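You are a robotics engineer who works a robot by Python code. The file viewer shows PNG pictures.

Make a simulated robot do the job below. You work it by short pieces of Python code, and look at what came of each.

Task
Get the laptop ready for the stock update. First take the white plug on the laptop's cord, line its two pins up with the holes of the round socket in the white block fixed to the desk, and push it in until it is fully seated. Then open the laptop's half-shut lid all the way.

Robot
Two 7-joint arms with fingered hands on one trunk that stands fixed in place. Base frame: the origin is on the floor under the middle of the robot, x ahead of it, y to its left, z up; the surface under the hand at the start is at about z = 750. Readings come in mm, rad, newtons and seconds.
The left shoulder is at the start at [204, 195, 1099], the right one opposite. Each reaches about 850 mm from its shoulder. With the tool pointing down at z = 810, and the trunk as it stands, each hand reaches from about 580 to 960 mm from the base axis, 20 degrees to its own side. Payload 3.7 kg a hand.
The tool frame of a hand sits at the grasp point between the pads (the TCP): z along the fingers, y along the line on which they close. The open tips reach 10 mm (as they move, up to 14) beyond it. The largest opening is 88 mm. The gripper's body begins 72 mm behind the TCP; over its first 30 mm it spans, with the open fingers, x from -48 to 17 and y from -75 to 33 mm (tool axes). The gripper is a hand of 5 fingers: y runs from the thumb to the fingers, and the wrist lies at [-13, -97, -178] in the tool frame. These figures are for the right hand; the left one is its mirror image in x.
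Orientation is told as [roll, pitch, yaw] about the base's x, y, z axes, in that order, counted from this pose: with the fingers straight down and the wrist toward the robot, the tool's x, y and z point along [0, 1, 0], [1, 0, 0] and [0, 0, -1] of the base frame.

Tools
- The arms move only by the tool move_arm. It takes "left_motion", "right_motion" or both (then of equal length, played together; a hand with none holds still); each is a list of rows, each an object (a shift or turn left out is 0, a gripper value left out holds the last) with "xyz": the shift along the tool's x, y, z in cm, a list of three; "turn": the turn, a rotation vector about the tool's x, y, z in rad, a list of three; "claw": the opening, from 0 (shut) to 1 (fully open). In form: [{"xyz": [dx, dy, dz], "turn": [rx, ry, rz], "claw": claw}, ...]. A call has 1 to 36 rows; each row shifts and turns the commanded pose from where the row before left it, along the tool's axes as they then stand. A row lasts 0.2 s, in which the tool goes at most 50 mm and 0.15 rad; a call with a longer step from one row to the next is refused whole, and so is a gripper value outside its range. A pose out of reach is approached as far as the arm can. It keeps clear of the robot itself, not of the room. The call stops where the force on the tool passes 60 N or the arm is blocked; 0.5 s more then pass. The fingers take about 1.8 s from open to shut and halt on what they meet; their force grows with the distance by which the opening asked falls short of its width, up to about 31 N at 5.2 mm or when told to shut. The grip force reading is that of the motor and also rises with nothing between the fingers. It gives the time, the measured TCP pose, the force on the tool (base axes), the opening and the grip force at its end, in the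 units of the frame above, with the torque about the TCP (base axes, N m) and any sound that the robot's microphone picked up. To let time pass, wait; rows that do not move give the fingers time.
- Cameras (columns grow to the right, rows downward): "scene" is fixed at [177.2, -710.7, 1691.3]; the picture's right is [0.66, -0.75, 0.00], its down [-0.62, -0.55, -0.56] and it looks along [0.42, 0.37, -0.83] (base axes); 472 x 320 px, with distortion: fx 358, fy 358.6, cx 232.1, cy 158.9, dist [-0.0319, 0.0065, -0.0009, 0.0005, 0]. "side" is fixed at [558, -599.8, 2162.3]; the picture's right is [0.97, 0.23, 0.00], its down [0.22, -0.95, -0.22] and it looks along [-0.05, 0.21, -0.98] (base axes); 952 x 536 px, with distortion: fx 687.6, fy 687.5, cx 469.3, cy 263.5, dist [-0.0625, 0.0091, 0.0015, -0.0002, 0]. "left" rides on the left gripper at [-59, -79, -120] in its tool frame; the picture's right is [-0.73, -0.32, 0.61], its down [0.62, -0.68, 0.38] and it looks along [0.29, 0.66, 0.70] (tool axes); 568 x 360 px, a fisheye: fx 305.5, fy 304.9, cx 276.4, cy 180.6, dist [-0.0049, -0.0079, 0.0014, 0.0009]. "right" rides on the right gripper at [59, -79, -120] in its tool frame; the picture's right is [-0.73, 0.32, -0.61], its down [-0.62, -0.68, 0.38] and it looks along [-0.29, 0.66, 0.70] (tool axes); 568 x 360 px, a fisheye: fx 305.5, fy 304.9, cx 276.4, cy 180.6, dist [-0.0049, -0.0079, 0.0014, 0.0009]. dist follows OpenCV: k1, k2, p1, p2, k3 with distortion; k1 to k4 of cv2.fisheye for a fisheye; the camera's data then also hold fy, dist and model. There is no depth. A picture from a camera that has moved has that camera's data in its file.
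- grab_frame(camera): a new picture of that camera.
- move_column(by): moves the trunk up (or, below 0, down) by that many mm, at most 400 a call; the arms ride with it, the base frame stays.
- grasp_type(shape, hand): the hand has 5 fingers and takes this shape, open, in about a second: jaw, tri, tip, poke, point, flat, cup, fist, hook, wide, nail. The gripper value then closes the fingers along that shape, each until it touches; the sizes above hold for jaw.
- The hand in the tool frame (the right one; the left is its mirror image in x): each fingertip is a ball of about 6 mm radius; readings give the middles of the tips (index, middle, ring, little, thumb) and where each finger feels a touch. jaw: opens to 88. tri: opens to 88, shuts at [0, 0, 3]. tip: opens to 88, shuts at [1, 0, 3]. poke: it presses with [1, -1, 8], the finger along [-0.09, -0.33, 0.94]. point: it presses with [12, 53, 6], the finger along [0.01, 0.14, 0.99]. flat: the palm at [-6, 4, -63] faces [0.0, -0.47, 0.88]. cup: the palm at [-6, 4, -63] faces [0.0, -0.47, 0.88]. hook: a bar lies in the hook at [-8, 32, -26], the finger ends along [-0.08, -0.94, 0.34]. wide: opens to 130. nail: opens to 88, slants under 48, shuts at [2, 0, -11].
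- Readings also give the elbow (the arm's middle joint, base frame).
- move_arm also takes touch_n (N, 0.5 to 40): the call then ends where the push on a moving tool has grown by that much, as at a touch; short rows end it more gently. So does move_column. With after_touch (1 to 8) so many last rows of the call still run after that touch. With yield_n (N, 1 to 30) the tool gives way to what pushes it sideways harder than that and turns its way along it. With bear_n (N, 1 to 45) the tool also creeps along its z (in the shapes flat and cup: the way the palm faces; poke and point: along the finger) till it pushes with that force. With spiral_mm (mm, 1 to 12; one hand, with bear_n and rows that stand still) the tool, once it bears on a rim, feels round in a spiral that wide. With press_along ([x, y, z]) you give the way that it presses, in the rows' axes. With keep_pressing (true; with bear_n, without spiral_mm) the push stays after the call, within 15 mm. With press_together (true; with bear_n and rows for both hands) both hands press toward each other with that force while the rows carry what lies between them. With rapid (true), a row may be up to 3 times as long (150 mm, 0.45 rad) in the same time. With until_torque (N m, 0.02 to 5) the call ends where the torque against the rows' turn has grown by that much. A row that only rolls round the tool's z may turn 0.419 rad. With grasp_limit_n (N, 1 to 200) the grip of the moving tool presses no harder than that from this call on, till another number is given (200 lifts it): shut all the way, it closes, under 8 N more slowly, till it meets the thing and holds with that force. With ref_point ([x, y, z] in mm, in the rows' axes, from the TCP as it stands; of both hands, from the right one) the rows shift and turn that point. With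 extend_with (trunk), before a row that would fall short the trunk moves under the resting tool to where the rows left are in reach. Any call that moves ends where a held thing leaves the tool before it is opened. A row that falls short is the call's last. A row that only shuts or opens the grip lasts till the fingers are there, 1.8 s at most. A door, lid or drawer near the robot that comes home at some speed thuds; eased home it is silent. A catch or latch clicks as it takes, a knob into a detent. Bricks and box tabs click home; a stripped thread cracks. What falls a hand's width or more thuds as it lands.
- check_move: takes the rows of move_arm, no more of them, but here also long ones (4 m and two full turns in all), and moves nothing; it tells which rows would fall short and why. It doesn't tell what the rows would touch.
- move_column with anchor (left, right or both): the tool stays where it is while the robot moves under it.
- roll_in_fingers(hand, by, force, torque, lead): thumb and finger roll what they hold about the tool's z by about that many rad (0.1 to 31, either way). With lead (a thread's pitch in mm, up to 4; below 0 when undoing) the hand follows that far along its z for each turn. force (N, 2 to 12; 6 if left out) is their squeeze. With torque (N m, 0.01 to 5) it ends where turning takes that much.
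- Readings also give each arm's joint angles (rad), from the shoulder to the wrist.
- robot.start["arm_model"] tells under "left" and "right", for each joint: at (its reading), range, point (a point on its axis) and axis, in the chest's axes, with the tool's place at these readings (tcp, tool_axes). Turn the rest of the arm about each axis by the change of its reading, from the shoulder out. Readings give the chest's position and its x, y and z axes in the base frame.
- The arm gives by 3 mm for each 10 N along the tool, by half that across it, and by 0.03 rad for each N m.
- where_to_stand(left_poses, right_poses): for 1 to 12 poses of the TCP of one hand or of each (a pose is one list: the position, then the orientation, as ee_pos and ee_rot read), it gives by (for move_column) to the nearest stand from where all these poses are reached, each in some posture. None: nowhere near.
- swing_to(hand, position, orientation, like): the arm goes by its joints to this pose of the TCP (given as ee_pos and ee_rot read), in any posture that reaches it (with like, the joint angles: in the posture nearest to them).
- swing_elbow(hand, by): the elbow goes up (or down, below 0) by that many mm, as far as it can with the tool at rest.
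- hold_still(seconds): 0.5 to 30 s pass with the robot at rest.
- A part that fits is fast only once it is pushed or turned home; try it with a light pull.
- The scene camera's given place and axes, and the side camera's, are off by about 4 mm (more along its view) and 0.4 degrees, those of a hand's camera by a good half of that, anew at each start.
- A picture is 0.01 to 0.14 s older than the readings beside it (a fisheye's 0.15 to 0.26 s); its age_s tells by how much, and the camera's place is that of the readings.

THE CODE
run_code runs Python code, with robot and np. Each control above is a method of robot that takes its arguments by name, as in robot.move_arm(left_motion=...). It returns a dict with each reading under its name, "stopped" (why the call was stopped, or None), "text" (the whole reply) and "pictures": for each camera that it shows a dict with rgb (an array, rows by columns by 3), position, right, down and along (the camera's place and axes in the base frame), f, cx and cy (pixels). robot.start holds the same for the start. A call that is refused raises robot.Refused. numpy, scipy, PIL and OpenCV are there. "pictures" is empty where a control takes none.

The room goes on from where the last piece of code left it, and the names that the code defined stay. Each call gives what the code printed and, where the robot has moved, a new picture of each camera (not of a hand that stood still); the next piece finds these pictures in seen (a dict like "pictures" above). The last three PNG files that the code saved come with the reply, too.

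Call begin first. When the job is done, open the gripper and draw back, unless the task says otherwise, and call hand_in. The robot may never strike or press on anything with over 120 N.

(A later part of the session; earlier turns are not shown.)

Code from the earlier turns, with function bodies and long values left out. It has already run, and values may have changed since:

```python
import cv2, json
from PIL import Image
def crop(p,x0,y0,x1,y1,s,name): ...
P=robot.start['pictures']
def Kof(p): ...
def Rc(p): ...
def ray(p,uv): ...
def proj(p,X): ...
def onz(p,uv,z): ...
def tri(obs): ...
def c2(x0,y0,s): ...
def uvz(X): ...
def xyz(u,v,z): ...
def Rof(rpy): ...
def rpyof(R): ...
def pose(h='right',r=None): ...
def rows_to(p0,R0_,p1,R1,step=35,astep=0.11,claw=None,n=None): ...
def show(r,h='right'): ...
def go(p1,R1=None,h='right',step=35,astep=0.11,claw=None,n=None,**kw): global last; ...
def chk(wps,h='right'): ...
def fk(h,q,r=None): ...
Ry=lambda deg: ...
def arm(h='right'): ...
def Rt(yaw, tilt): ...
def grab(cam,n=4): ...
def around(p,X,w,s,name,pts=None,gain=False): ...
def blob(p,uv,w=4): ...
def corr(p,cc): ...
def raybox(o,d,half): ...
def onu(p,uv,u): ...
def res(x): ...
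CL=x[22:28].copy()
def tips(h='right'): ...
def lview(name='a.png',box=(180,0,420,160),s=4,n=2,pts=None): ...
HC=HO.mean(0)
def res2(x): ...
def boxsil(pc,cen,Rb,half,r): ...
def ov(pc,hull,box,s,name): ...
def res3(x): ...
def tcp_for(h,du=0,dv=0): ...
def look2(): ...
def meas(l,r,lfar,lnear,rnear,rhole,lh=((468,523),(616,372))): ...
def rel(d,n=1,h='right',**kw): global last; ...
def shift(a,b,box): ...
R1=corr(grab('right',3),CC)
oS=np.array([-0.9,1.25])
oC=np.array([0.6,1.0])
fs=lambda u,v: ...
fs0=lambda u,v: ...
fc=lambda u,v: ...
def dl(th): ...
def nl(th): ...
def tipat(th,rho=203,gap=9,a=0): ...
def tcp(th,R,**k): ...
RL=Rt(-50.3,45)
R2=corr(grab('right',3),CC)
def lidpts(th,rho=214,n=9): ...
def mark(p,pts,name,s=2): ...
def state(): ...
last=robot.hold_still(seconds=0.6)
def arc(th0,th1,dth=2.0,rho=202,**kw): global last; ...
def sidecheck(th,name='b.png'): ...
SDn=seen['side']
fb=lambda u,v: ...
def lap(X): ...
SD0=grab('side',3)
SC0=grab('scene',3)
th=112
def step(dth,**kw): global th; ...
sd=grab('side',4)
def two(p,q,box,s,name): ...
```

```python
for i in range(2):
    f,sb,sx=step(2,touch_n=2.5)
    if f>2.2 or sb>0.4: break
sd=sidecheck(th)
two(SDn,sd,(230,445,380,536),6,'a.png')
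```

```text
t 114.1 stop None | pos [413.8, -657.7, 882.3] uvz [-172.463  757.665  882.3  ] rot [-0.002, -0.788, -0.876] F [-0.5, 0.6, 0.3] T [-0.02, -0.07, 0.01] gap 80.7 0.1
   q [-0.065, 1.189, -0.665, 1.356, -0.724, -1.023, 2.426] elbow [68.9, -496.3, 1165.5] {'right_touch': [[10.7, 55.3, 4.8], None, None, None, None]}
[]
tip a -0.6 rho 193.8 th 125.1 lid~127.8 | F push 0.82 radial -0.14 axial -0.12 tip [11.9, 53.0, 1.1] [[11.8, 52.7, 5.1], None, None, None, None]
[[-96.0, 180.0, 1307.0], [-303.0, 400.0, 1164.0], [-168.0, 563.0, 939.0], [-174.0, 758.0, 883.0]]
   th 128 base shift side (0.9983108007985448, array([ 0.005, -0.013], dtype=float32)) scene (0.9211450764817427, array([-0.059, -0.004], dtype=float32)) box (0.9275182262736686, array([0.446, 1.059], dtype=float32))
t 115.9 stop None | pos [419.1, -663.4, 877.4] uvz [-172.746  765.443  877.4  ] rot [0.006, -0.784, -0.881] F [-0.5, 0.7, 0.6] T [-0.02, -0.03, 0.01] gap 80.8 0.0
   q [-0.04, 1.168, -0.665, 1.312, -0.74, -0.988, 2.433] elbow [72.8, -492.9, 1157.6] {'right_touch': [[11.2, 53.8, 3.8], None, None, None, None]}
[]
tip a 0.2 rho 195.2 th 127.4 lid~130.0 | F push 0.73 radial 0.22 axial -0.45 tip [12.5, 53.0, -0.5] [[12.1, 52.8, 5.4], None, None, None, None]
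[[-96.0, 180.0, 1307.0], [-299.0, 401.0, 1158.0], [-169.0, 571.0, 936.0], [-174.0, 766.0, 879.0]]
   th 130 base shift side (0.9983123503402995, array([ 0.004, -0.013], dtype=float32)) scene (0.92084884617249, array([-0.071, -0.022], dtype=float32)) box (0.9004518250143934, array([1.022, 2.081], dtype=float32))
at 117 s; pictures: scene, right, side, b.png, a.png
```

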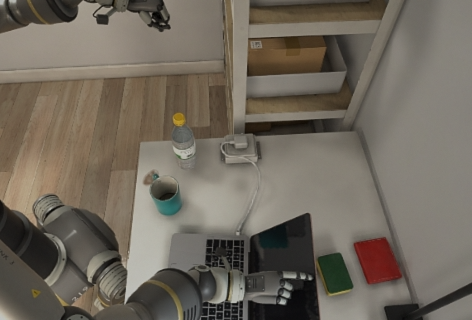

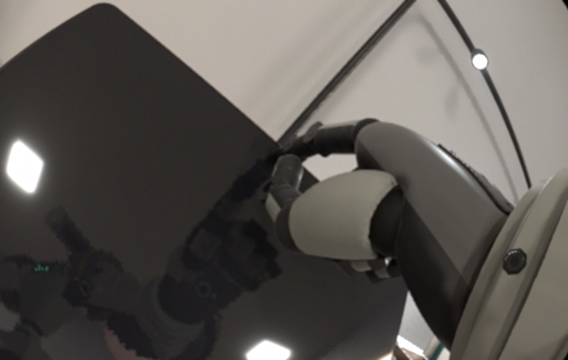

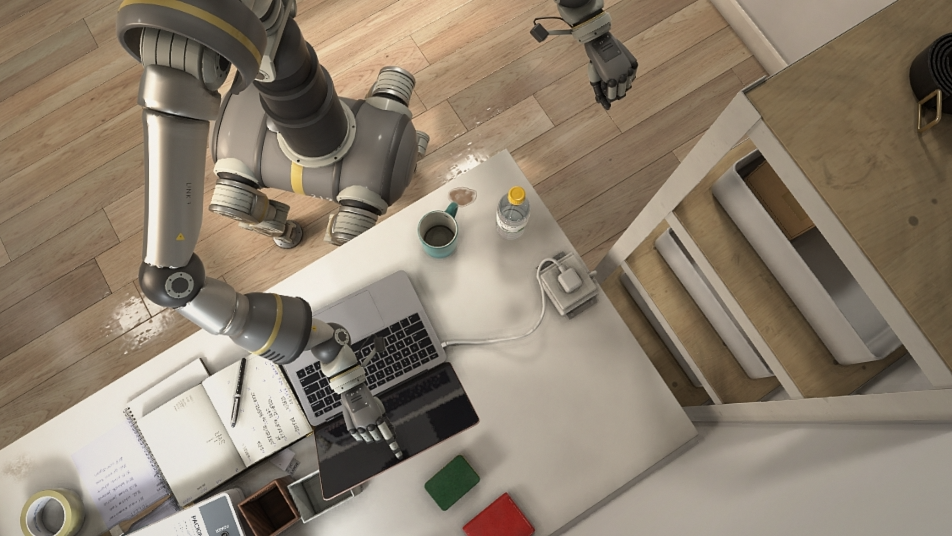

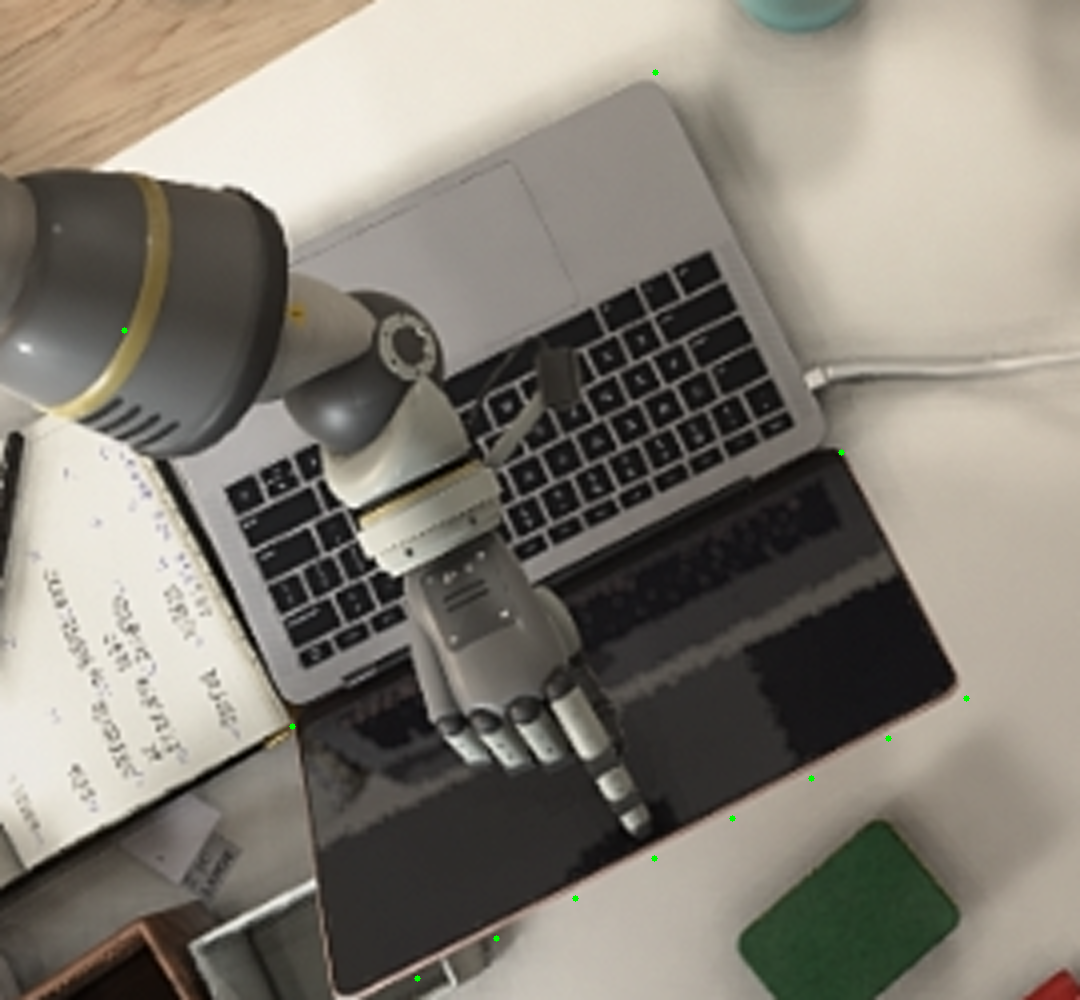

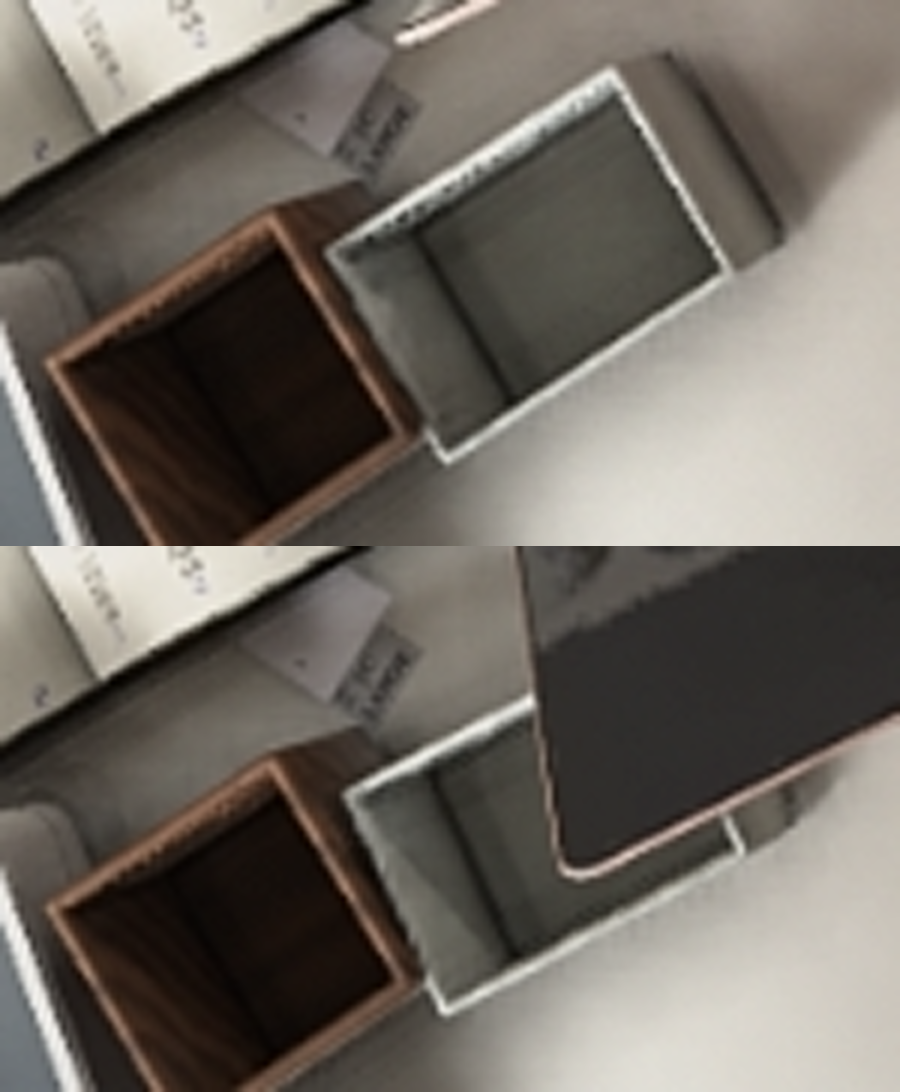

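```python
def step(dth,**kw):
    global th
    arc(th,th+dth,rho=194,dth=0.5,**kw);th+=dth
    sd=grab('side',2);sc=grab('scene',2)
    b1=shift(SD0,sd,(370,262,425,315));b3=shift(SC0,sc,(162,226,190,250))
    print('   th',th,'base shift side',b1,'scene',b3)
    return np.array(last['right_mean force'])@nl(th),np.linalg.norm(b1[1])
for i in range(2):
    f,sb=step(2,touch_n=2.5)
    if f>2.2 or sb>0.4: break
sd=sidecheck(th)
two(SDn,sd,(230,445,380,536),6,'a.png')
```

```text
t 117.8 stop None | pos [420.9, -665.4, 875.1] uvz [-172.888  768.13   875.1  ] rot [0.007, -0.787, -0.883] F [-0.2, 1.7, 2.1] T [-0.1, -0.08, 0.03] gap 80.7 0.1
   q [-0.028, 1.152, -0.665, 1.283, -0.757, -0.972, 2.442] elbow [74.0, -490.6, 1150.4] {'right_touch': [[11.0, 55.7, 4.1], None, None, None, None]}
[]
tip a -1.2 rho 194.5 th 128.4 lid~131.0 | F push 2.53 radial 0.05 axial 0.42 tip [11.0, 52.6, -0.6] [[11.2, 56.0, 3.3], None, None, None, None]
[[-96.0, 180.0, 1307.0], [-296.0, 400.0, 1154.0], [-170.0, 573.0, 932.0], [-175.0, 768.0, 875.0]]
   th 132 base shift side (0.9956355838976673, array([ 0.025, -0.06 ], dtype=float32)) scene (0.8870434693943848, array([-0.101, -0.176], dtype=float32))
at 118 s; pictures: scene, right, side, b.png, a.png
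```

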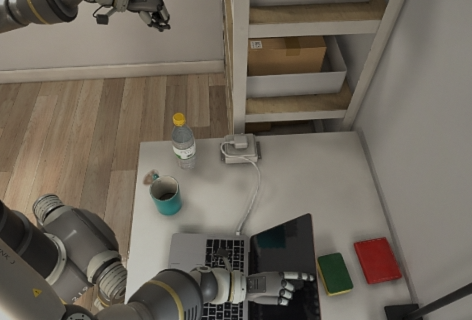

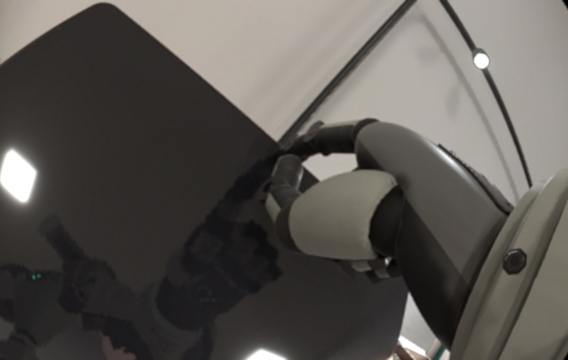

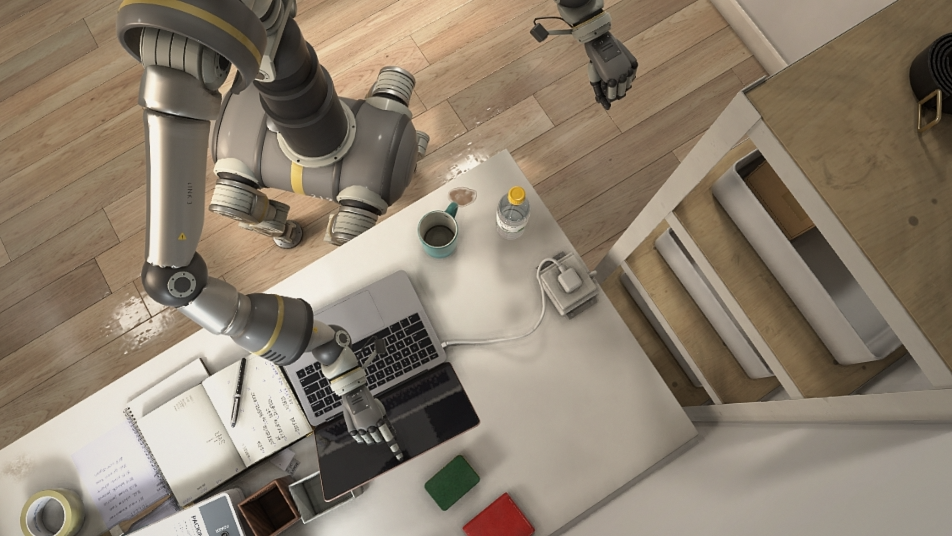

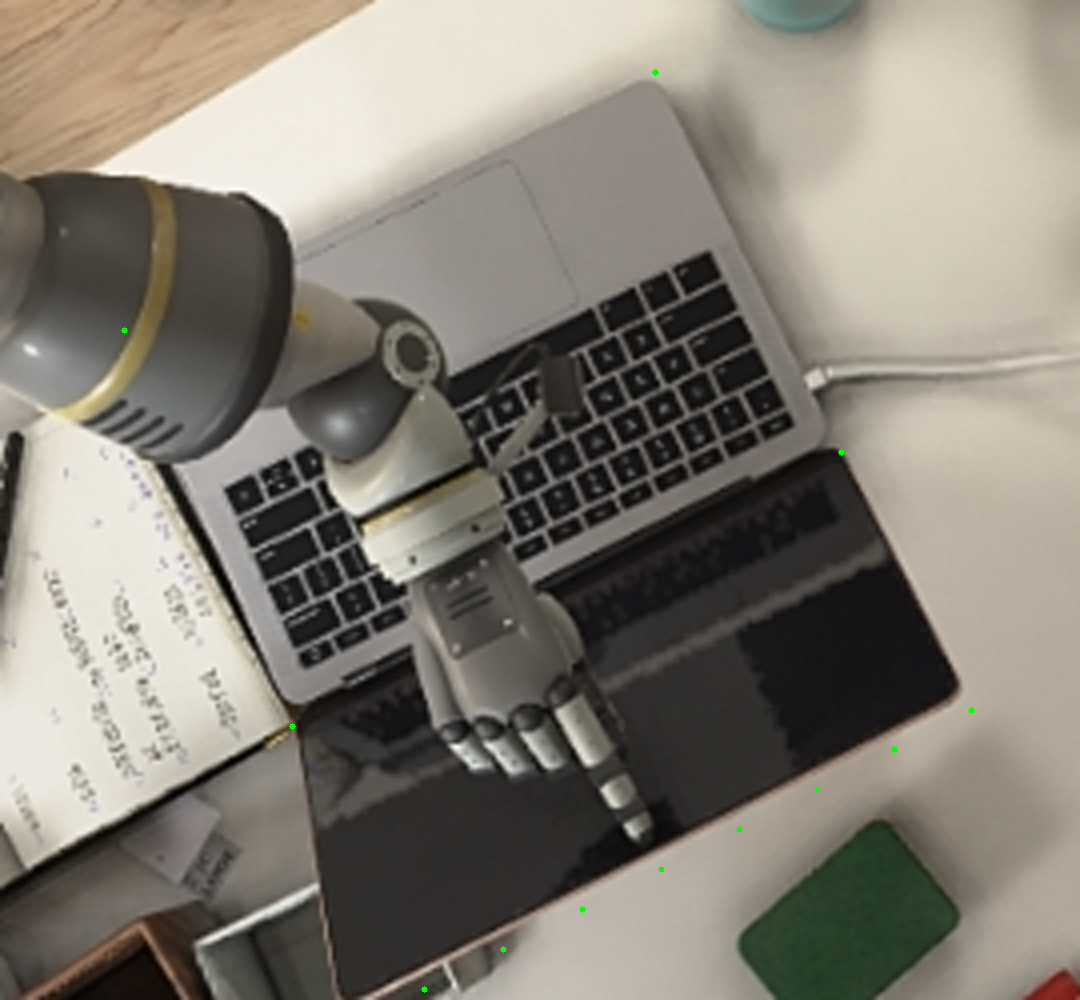

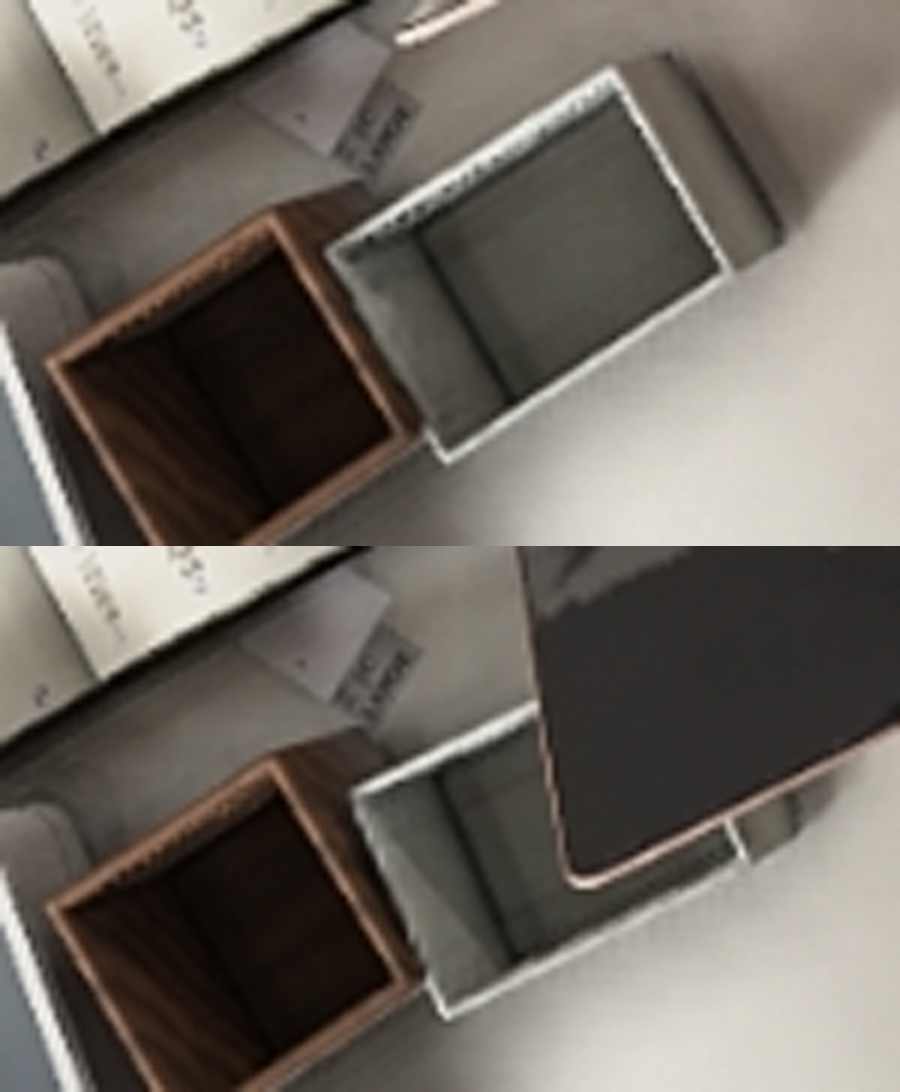

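```python
SCa=grab('scene',4)
f,sb=step(1.5,touch_n=3)
SCb=grab('scene',4)
two(SCa,SCb,(150,200,330,270),6,'a.png')
sd=sidecheck(th)
```

```text
t 119.4 stop None | pos [423.5, -671.1, 870.5] uvz [-175.08   773.999  870.5  ] rot [-0.007, -0.783, -0.869] F [-1.1, 0.9, 1.9] T [-0.1, -0.07, 0.01] gap 0.2 0.0
   q [-0.005, 1.131, -0.67, 1.241, -0.775, -0.944, 2.438] elbow [78.7, -486.7, 1147.2] {'right_touch': [[12.2, 55.1, 4.4], None, None, None, None]}
[]
tip a -2.8 rho 194.6 th 130.9 lid~133.5 | F push 2.78 radial 0.43 axial 0.93 tip [10.5, 52.4, 0.1] [[11.9, 54.7, 4.0], None, None, None, None]
[[-96.0, 180.0, 1307.0], [-291.0, 400.0, 1148.0], [-171.0, 579.0, 928.0], [-175.0, 773.0, 870.0]]
   th 133.5 base shift side (0.9566199463398425, array([-0.142, -0.187], dtype=float32)) scene (0.8971069624439348, array([-0.149, -0.92 ], dtype=float32))
at 120 s; pictures: scene, right, side, a.png, b.png
```

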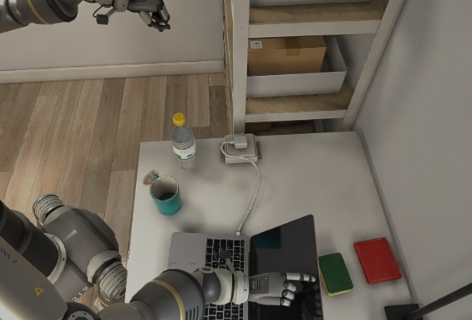

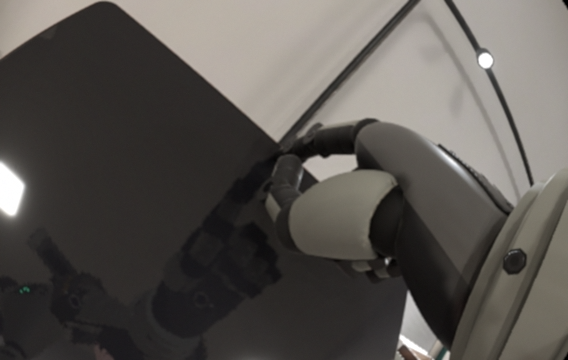

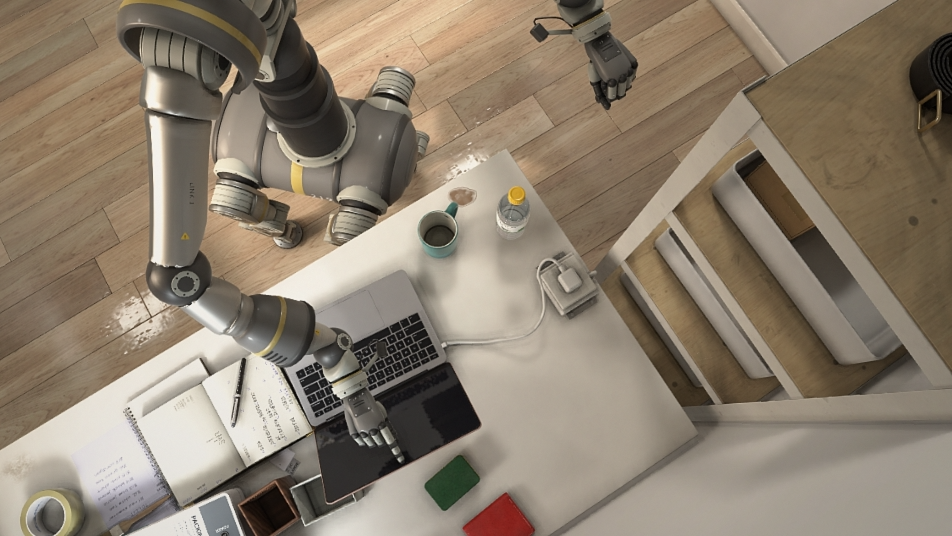

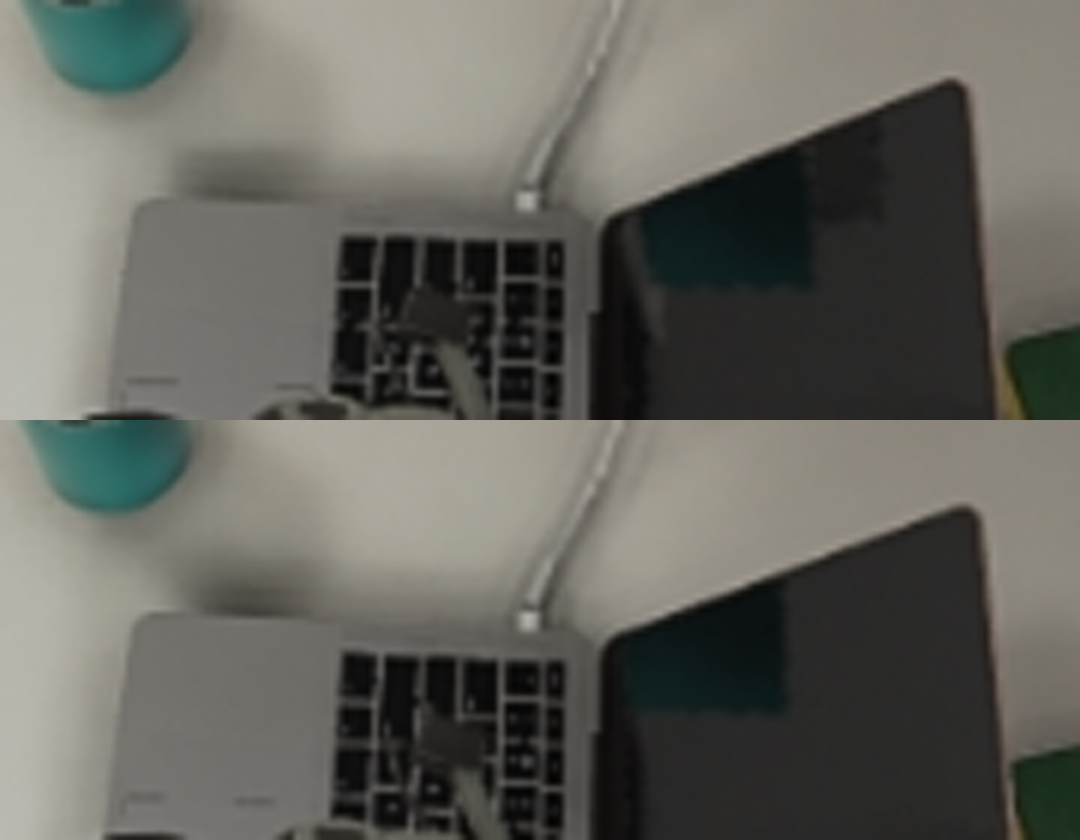

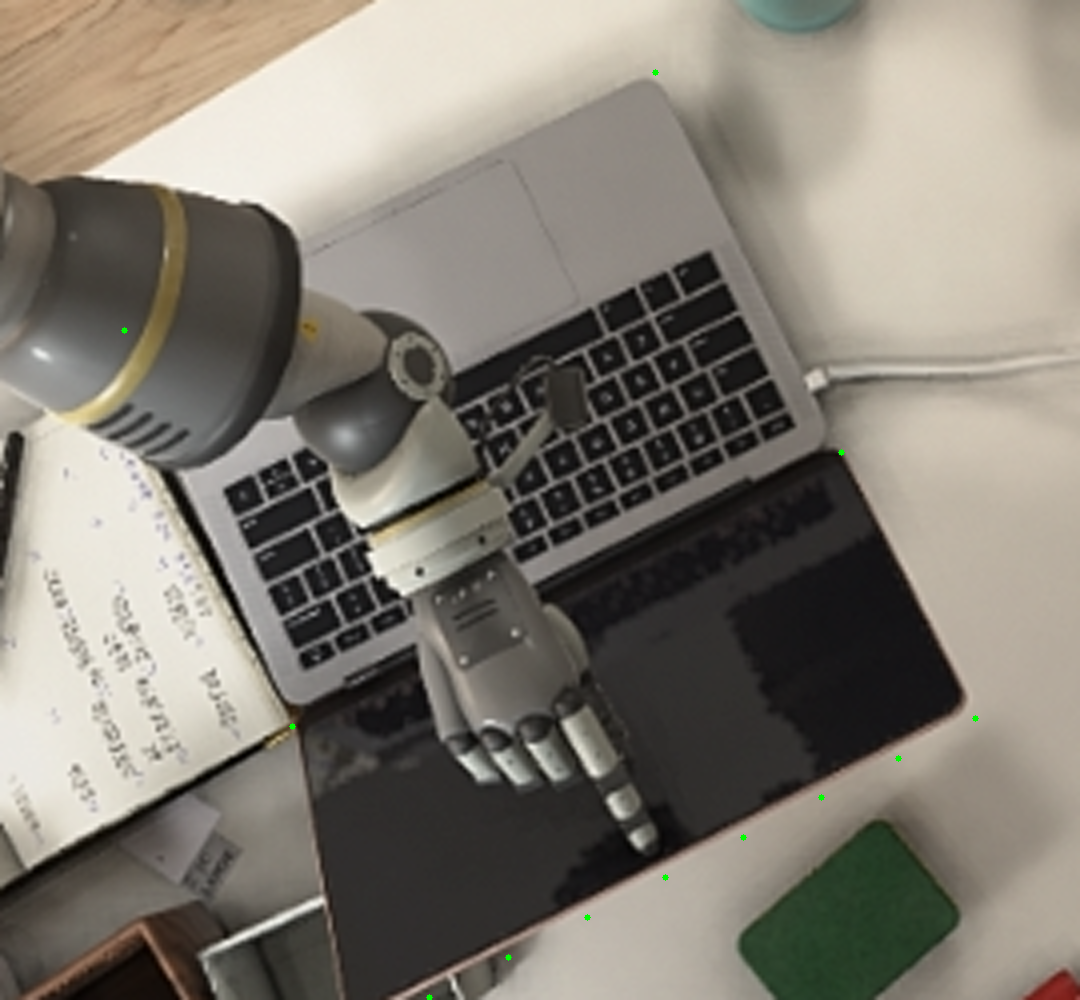

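```python
arc(133.5,127,rho=194,dth=0.35)
arc(127,118,rho=196,dth=2)
sd=grab('side',3);sc=grab('scene',4)
print('base shift side',shift(SD0,sd,(370,262,425,315)),'scene',shift(SC0,sc,(162,226,190,250)))
print('lid corner vs. first stop',shift(SCa,sc,(300,208,318,226)),'vs tipped',shift(SCb,sc,(300,208,318,226)))
two(SCa,sc,(150,200,330,270),6,'a.png')
two(SDn,sd,(230,445,380,536),6,'b.png')
```

```text
t 123.9 stop None | pos [413.5, -657.4, 881.1] uvz [-172.463  757.241  881.1  ] rot [-0.005, -0.78, -0.878] F [-0.6, 0.4, -0.1] T [0.05, 0.05, 0.01] gap 0.1 0.0
   q [-0.047, 1.201, -0.7, 1.368, -0.7, -1.037, 2.426] elbow [72.5, -497.3, 1170.6] {}
[]
tip a -1.6 rho 192.8 th 125.1 lid~127.8 | F push 0.25 radial -0.26 axial 0.36 tip [11.3, 52.8, 0.0] None
[[-96.0, 180.0, 1307.0], [-302.0, 403.0, 1168.0], [-167.0, 563.0, 941.0], [-173.0, 757.0, 883.0]]
t 126.0 stop None | pos [395.4, -634.8, 900.6] uvz [-169.281  728.461  900.6  ] rot [0.003, -0.784, -0.884] F [0.4, 0.4, 0.6] T [-0.01, 0.02, -0.01] gap 0.1 0.0
   q [-0.143, 1.293, -0.688, 1.543, -0.644, -1.157, 2.433] elbow [61.4, -512.3, 1196.3] {}
[]
tip a -0.5 rho 197.2 th 114.8 lid~117.4 | F push 0.28 radial 0.06 axial 0.04 tip [11.3, 52.8, 0.0] None
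[[-96.0, 180.0, 1307.0], [-316.0, 405.0, 1195.0], [-163.0, 534.0, 960.0], [-169.0, 729.0, 903.0]]
base shift side (0.9983415744484477, array([0.042, 0.013], dtype=float32)) scene (0.921559938188704, array([-0.105, -0.014], dtype=float32))
lid corner vs. first stop (0.9819267527353863, array([-0.342, -0.106], dtype=float32)) vs tipped (0.9861960794287341, array([-2.298, -1.041], dtype=float32))
at 127 s; pictures: scene, right, side, a.png, b.png
```

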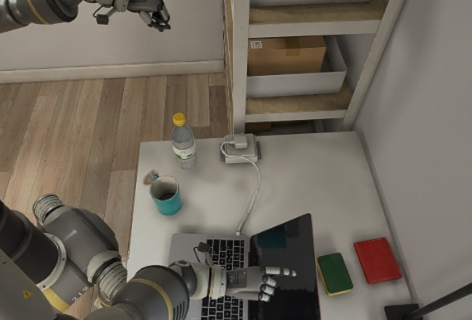

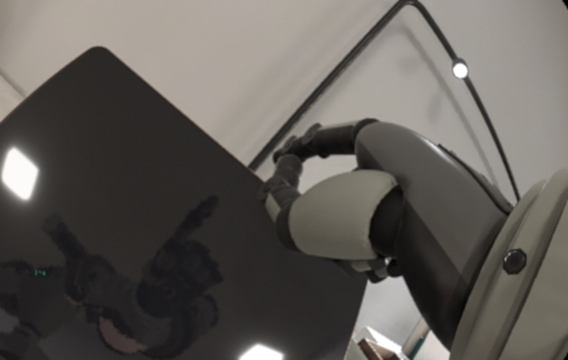

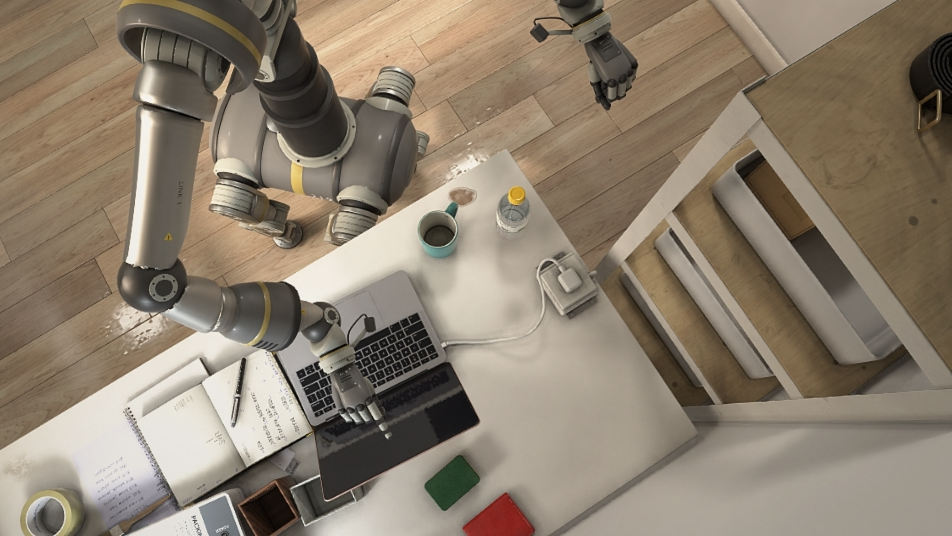

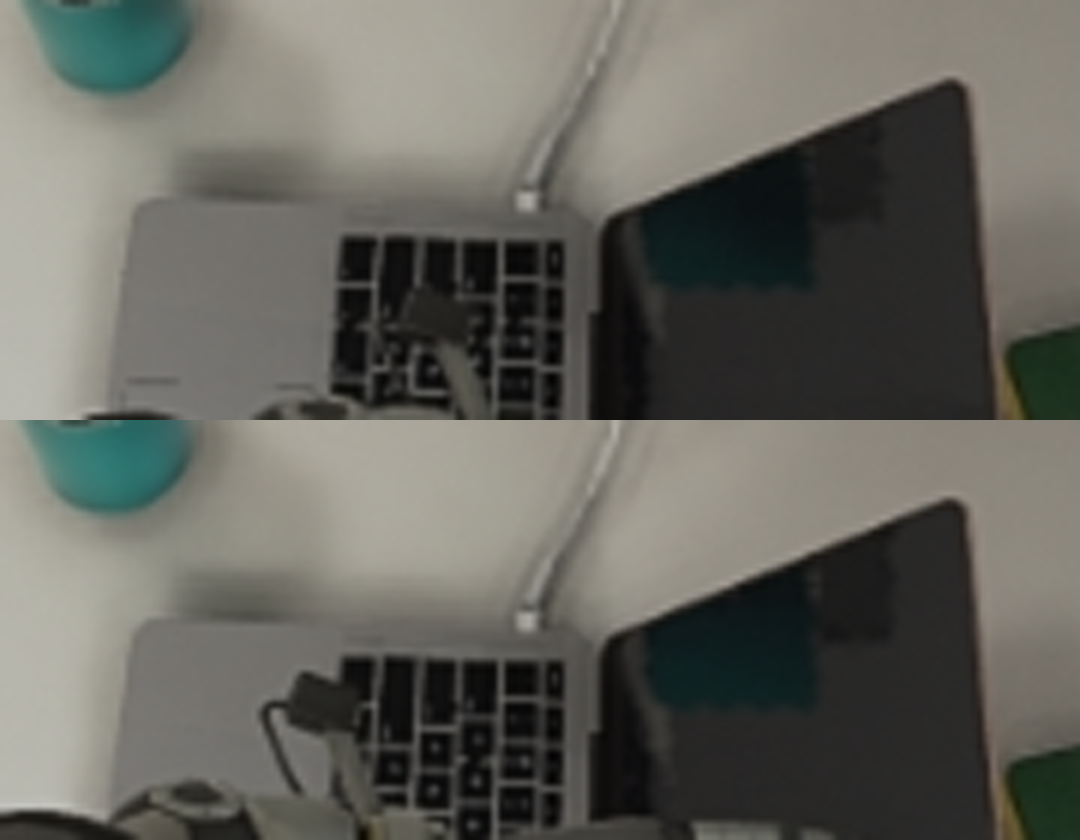

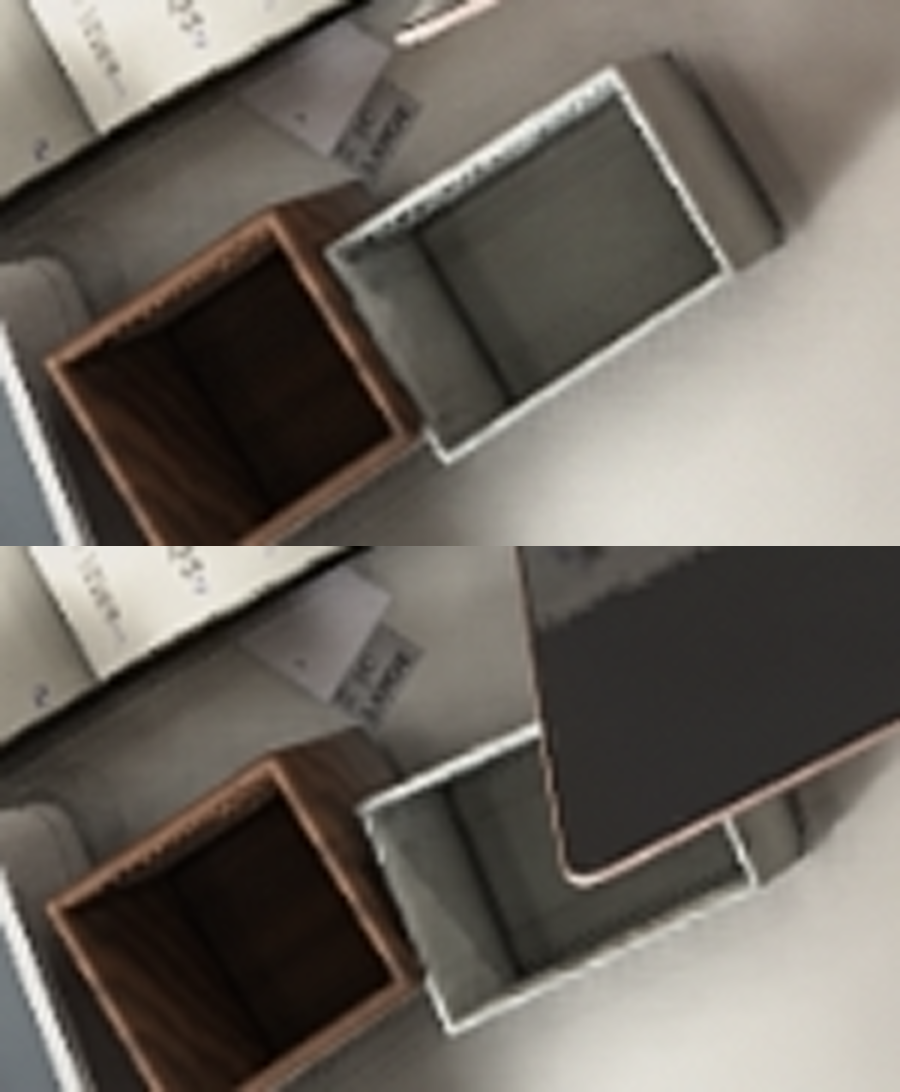

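```python
w=[(xyz(-120,640,990),RL),(xyz(90,600,1080),Rt(-45,30))]
r=chk(w)
if 'every row is in reach' in r['text']:
    go(*w[0],step=25);arm();go(*w[1],step=25);arm()
    last=robot.grasp_type(shape='jaw',hand='right');last=robot.grasp_type(shape='jaw',hand='left')
    last=robot.move_arm(right_motion=[{'claw':1.0},{},{}],left_motion=[{'claw':1.0},{},{}])
    last=robot.hold_still(seconds=3);show(last);show(last,'left')
    sc2=grab('scene',4);sd2=grab('side',3)
    print('lid corner drift',shift(sc,sc2,(300,208,318,226)))
    l=corr(grab('left',4),CL);c_=proj(l,HC+[0,0,11.6])[0];x0,y0=int(c_[0])-35,int(c_[1])-35
    ov(l,boxsil(l,HC+[0,0,11.6],Ry(45),np.array([20.1,18,11.6]),5.4),(x0,y0,x0+70,y0+70),10,'a.png')
    Image.fromarray(np.vstack([P['side']['rgb'],sd2['rgb']])).save('b.png')
    TRo,e=tri([(sd2,np.array((481,423))-oS),(sc2,np.array(c2(150,200,6)(963,72))-oC)]);w_=lap(TRo);print(w_,e,'lid angle',180-np.degrees(np.arctan2(w_[2],w_[1])))
```

```text
every row is in reach
right fingertips at the last pose, as now bent (base frame): [[527.0, -384.0, 1105.0], [460.0, -345.0, 1117.0], [448.0, -352.0, 1120.0], [440.0, -357.0, 1123.0], [505.0, -357.0, 1112.0]]
t 128.3 stop None | pos [366.4, -537.7, 990.0] uvz [-121.127  639.295  990.   ] rot [-0.008, -0.784, -0.869] F [-0.6, 0.3, 0.0] T [0.01, 0.01, 0.0] gap 0.1 0.1
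   q [-0.269, 1.557, -0.677, 2.1, -0.473, -1.553, 2.361] elbow [75.1, -527.2, 1279.4] {}
[[-97.0, 180.0, 1307.0], [-321.0, 426.0, 1278.0], [-117.0, 444.0, 1047.0], [-122.0, 639.0, 990.0]]
t 131.3 stop None | pos [487.4, -361.0, 1080.6] uvz [  89.378  599.909 1080.6  ] rot [0.008, -0.525, -0.791] F [0.4, 1.0, 0.1] T [0.0, 0.01, -0.04] gap 0.1 0.0
   q [0.38, 1.016, -0.572, 2.272, -0.133, -1.756, 1.426] elbow [148.9, -469.2, 1137.0] {}
[[-95.0, 181.0, 1306.0], [-227.0, 437.0, 1137.0], [78.0, 428.0, 1186.0], [91.0, 601.0, 1081.0]]
t 137.2 stop None | pos [487.5, -361.0, 1080.5] uvz [  89.449  599.98  1080.5  ] rot [0.008, -0.525, -0.791] F [1.2, -0.3, 0.6] T [0.06, -0.04, 0.0] gap 85.1 0.0
   q [0.38, 1.016, -0.572, 2.272, -0.133, -1.756, 1.426] elbow [148.9, -469.2, 1137.0] {}
t 137.2 stop None | pos [671.9, -36.3, 1100.3] uvz [ 449.437  500.773 1100.3  ] rot [0.0, -0.436, -0.787] F [-0.8, 0.0, 0.2] T [-0.03, -0.06, -0.01] gap 82.5 0.0
   q [1.054, 0.363, -0.953, 1.424, 0.944, -0.759, 0.042] elbow [342.3, 288.3, 1152.9] {}
lid corner drift (0.9985911155855003, array([0.056, 0.007], dtype=float32))
[152.9 136.  151.9] [0.0, 0.0] lid angle 131.8389080386359
at 137 s; pictures: scene, right, side, a.png, b.png
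```

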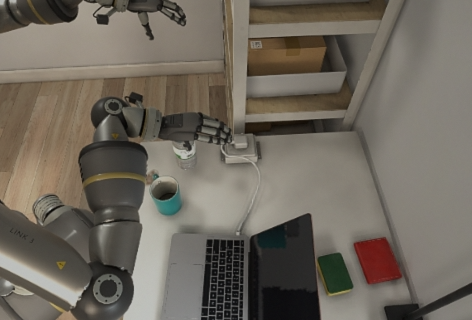

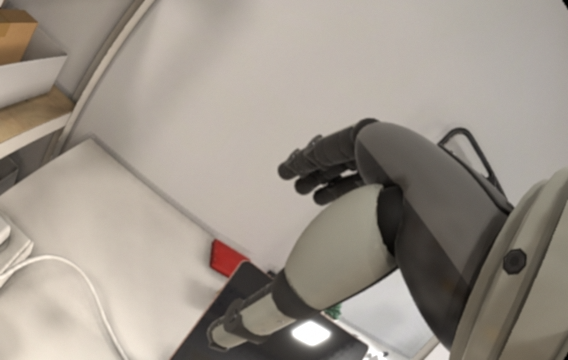

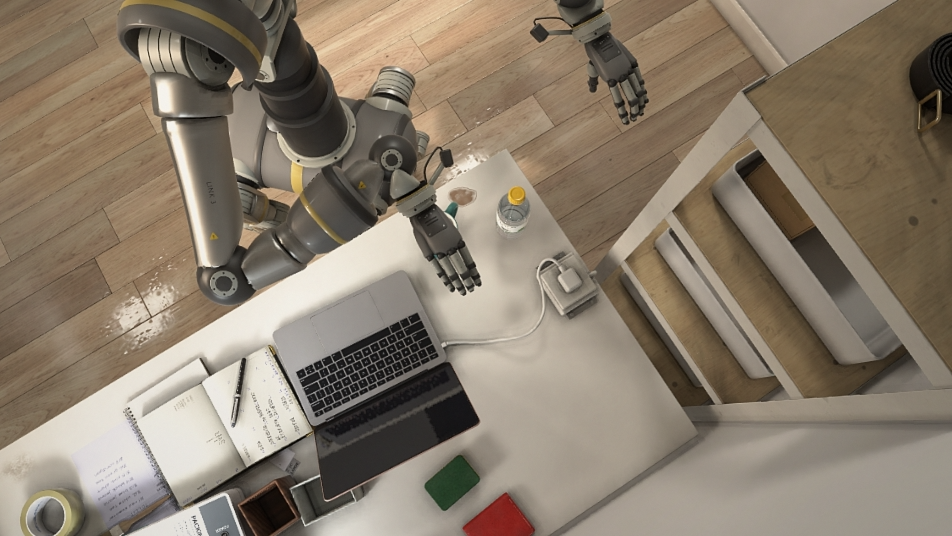

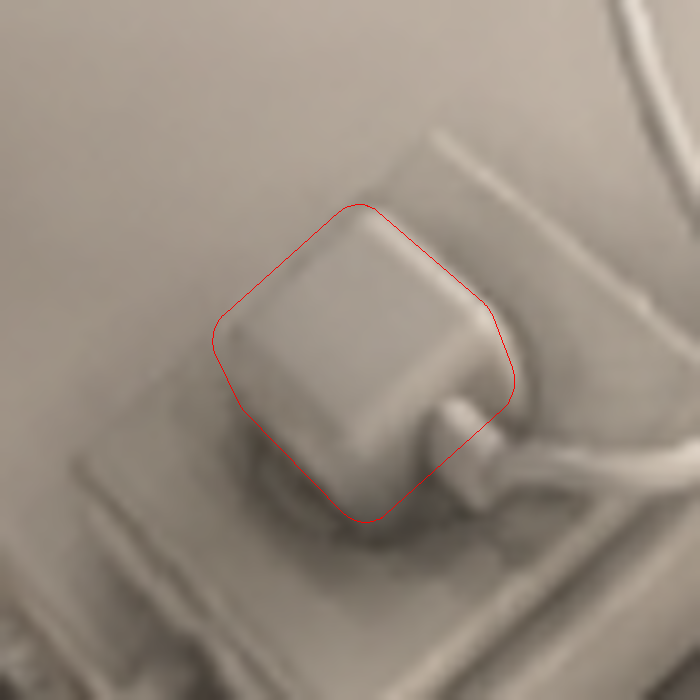

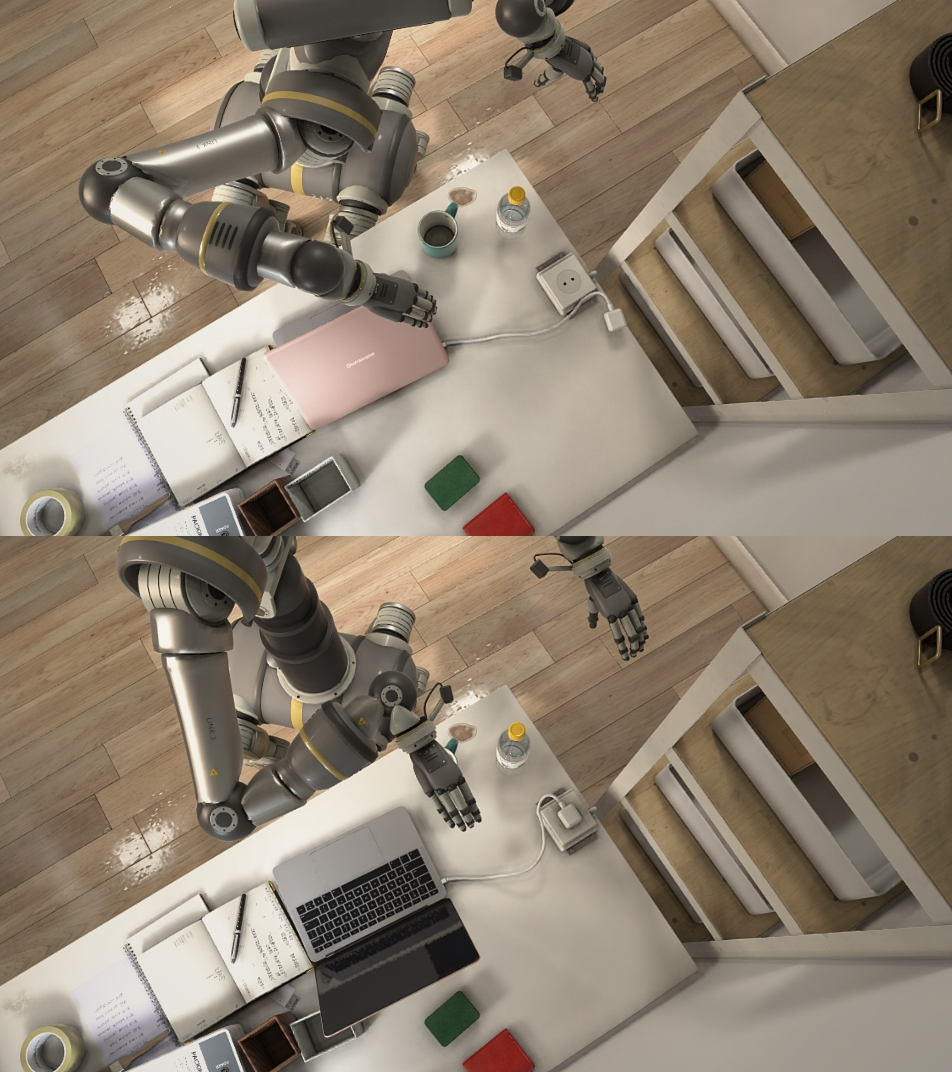

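Request:
hand_in()

```text
Handed in.
```

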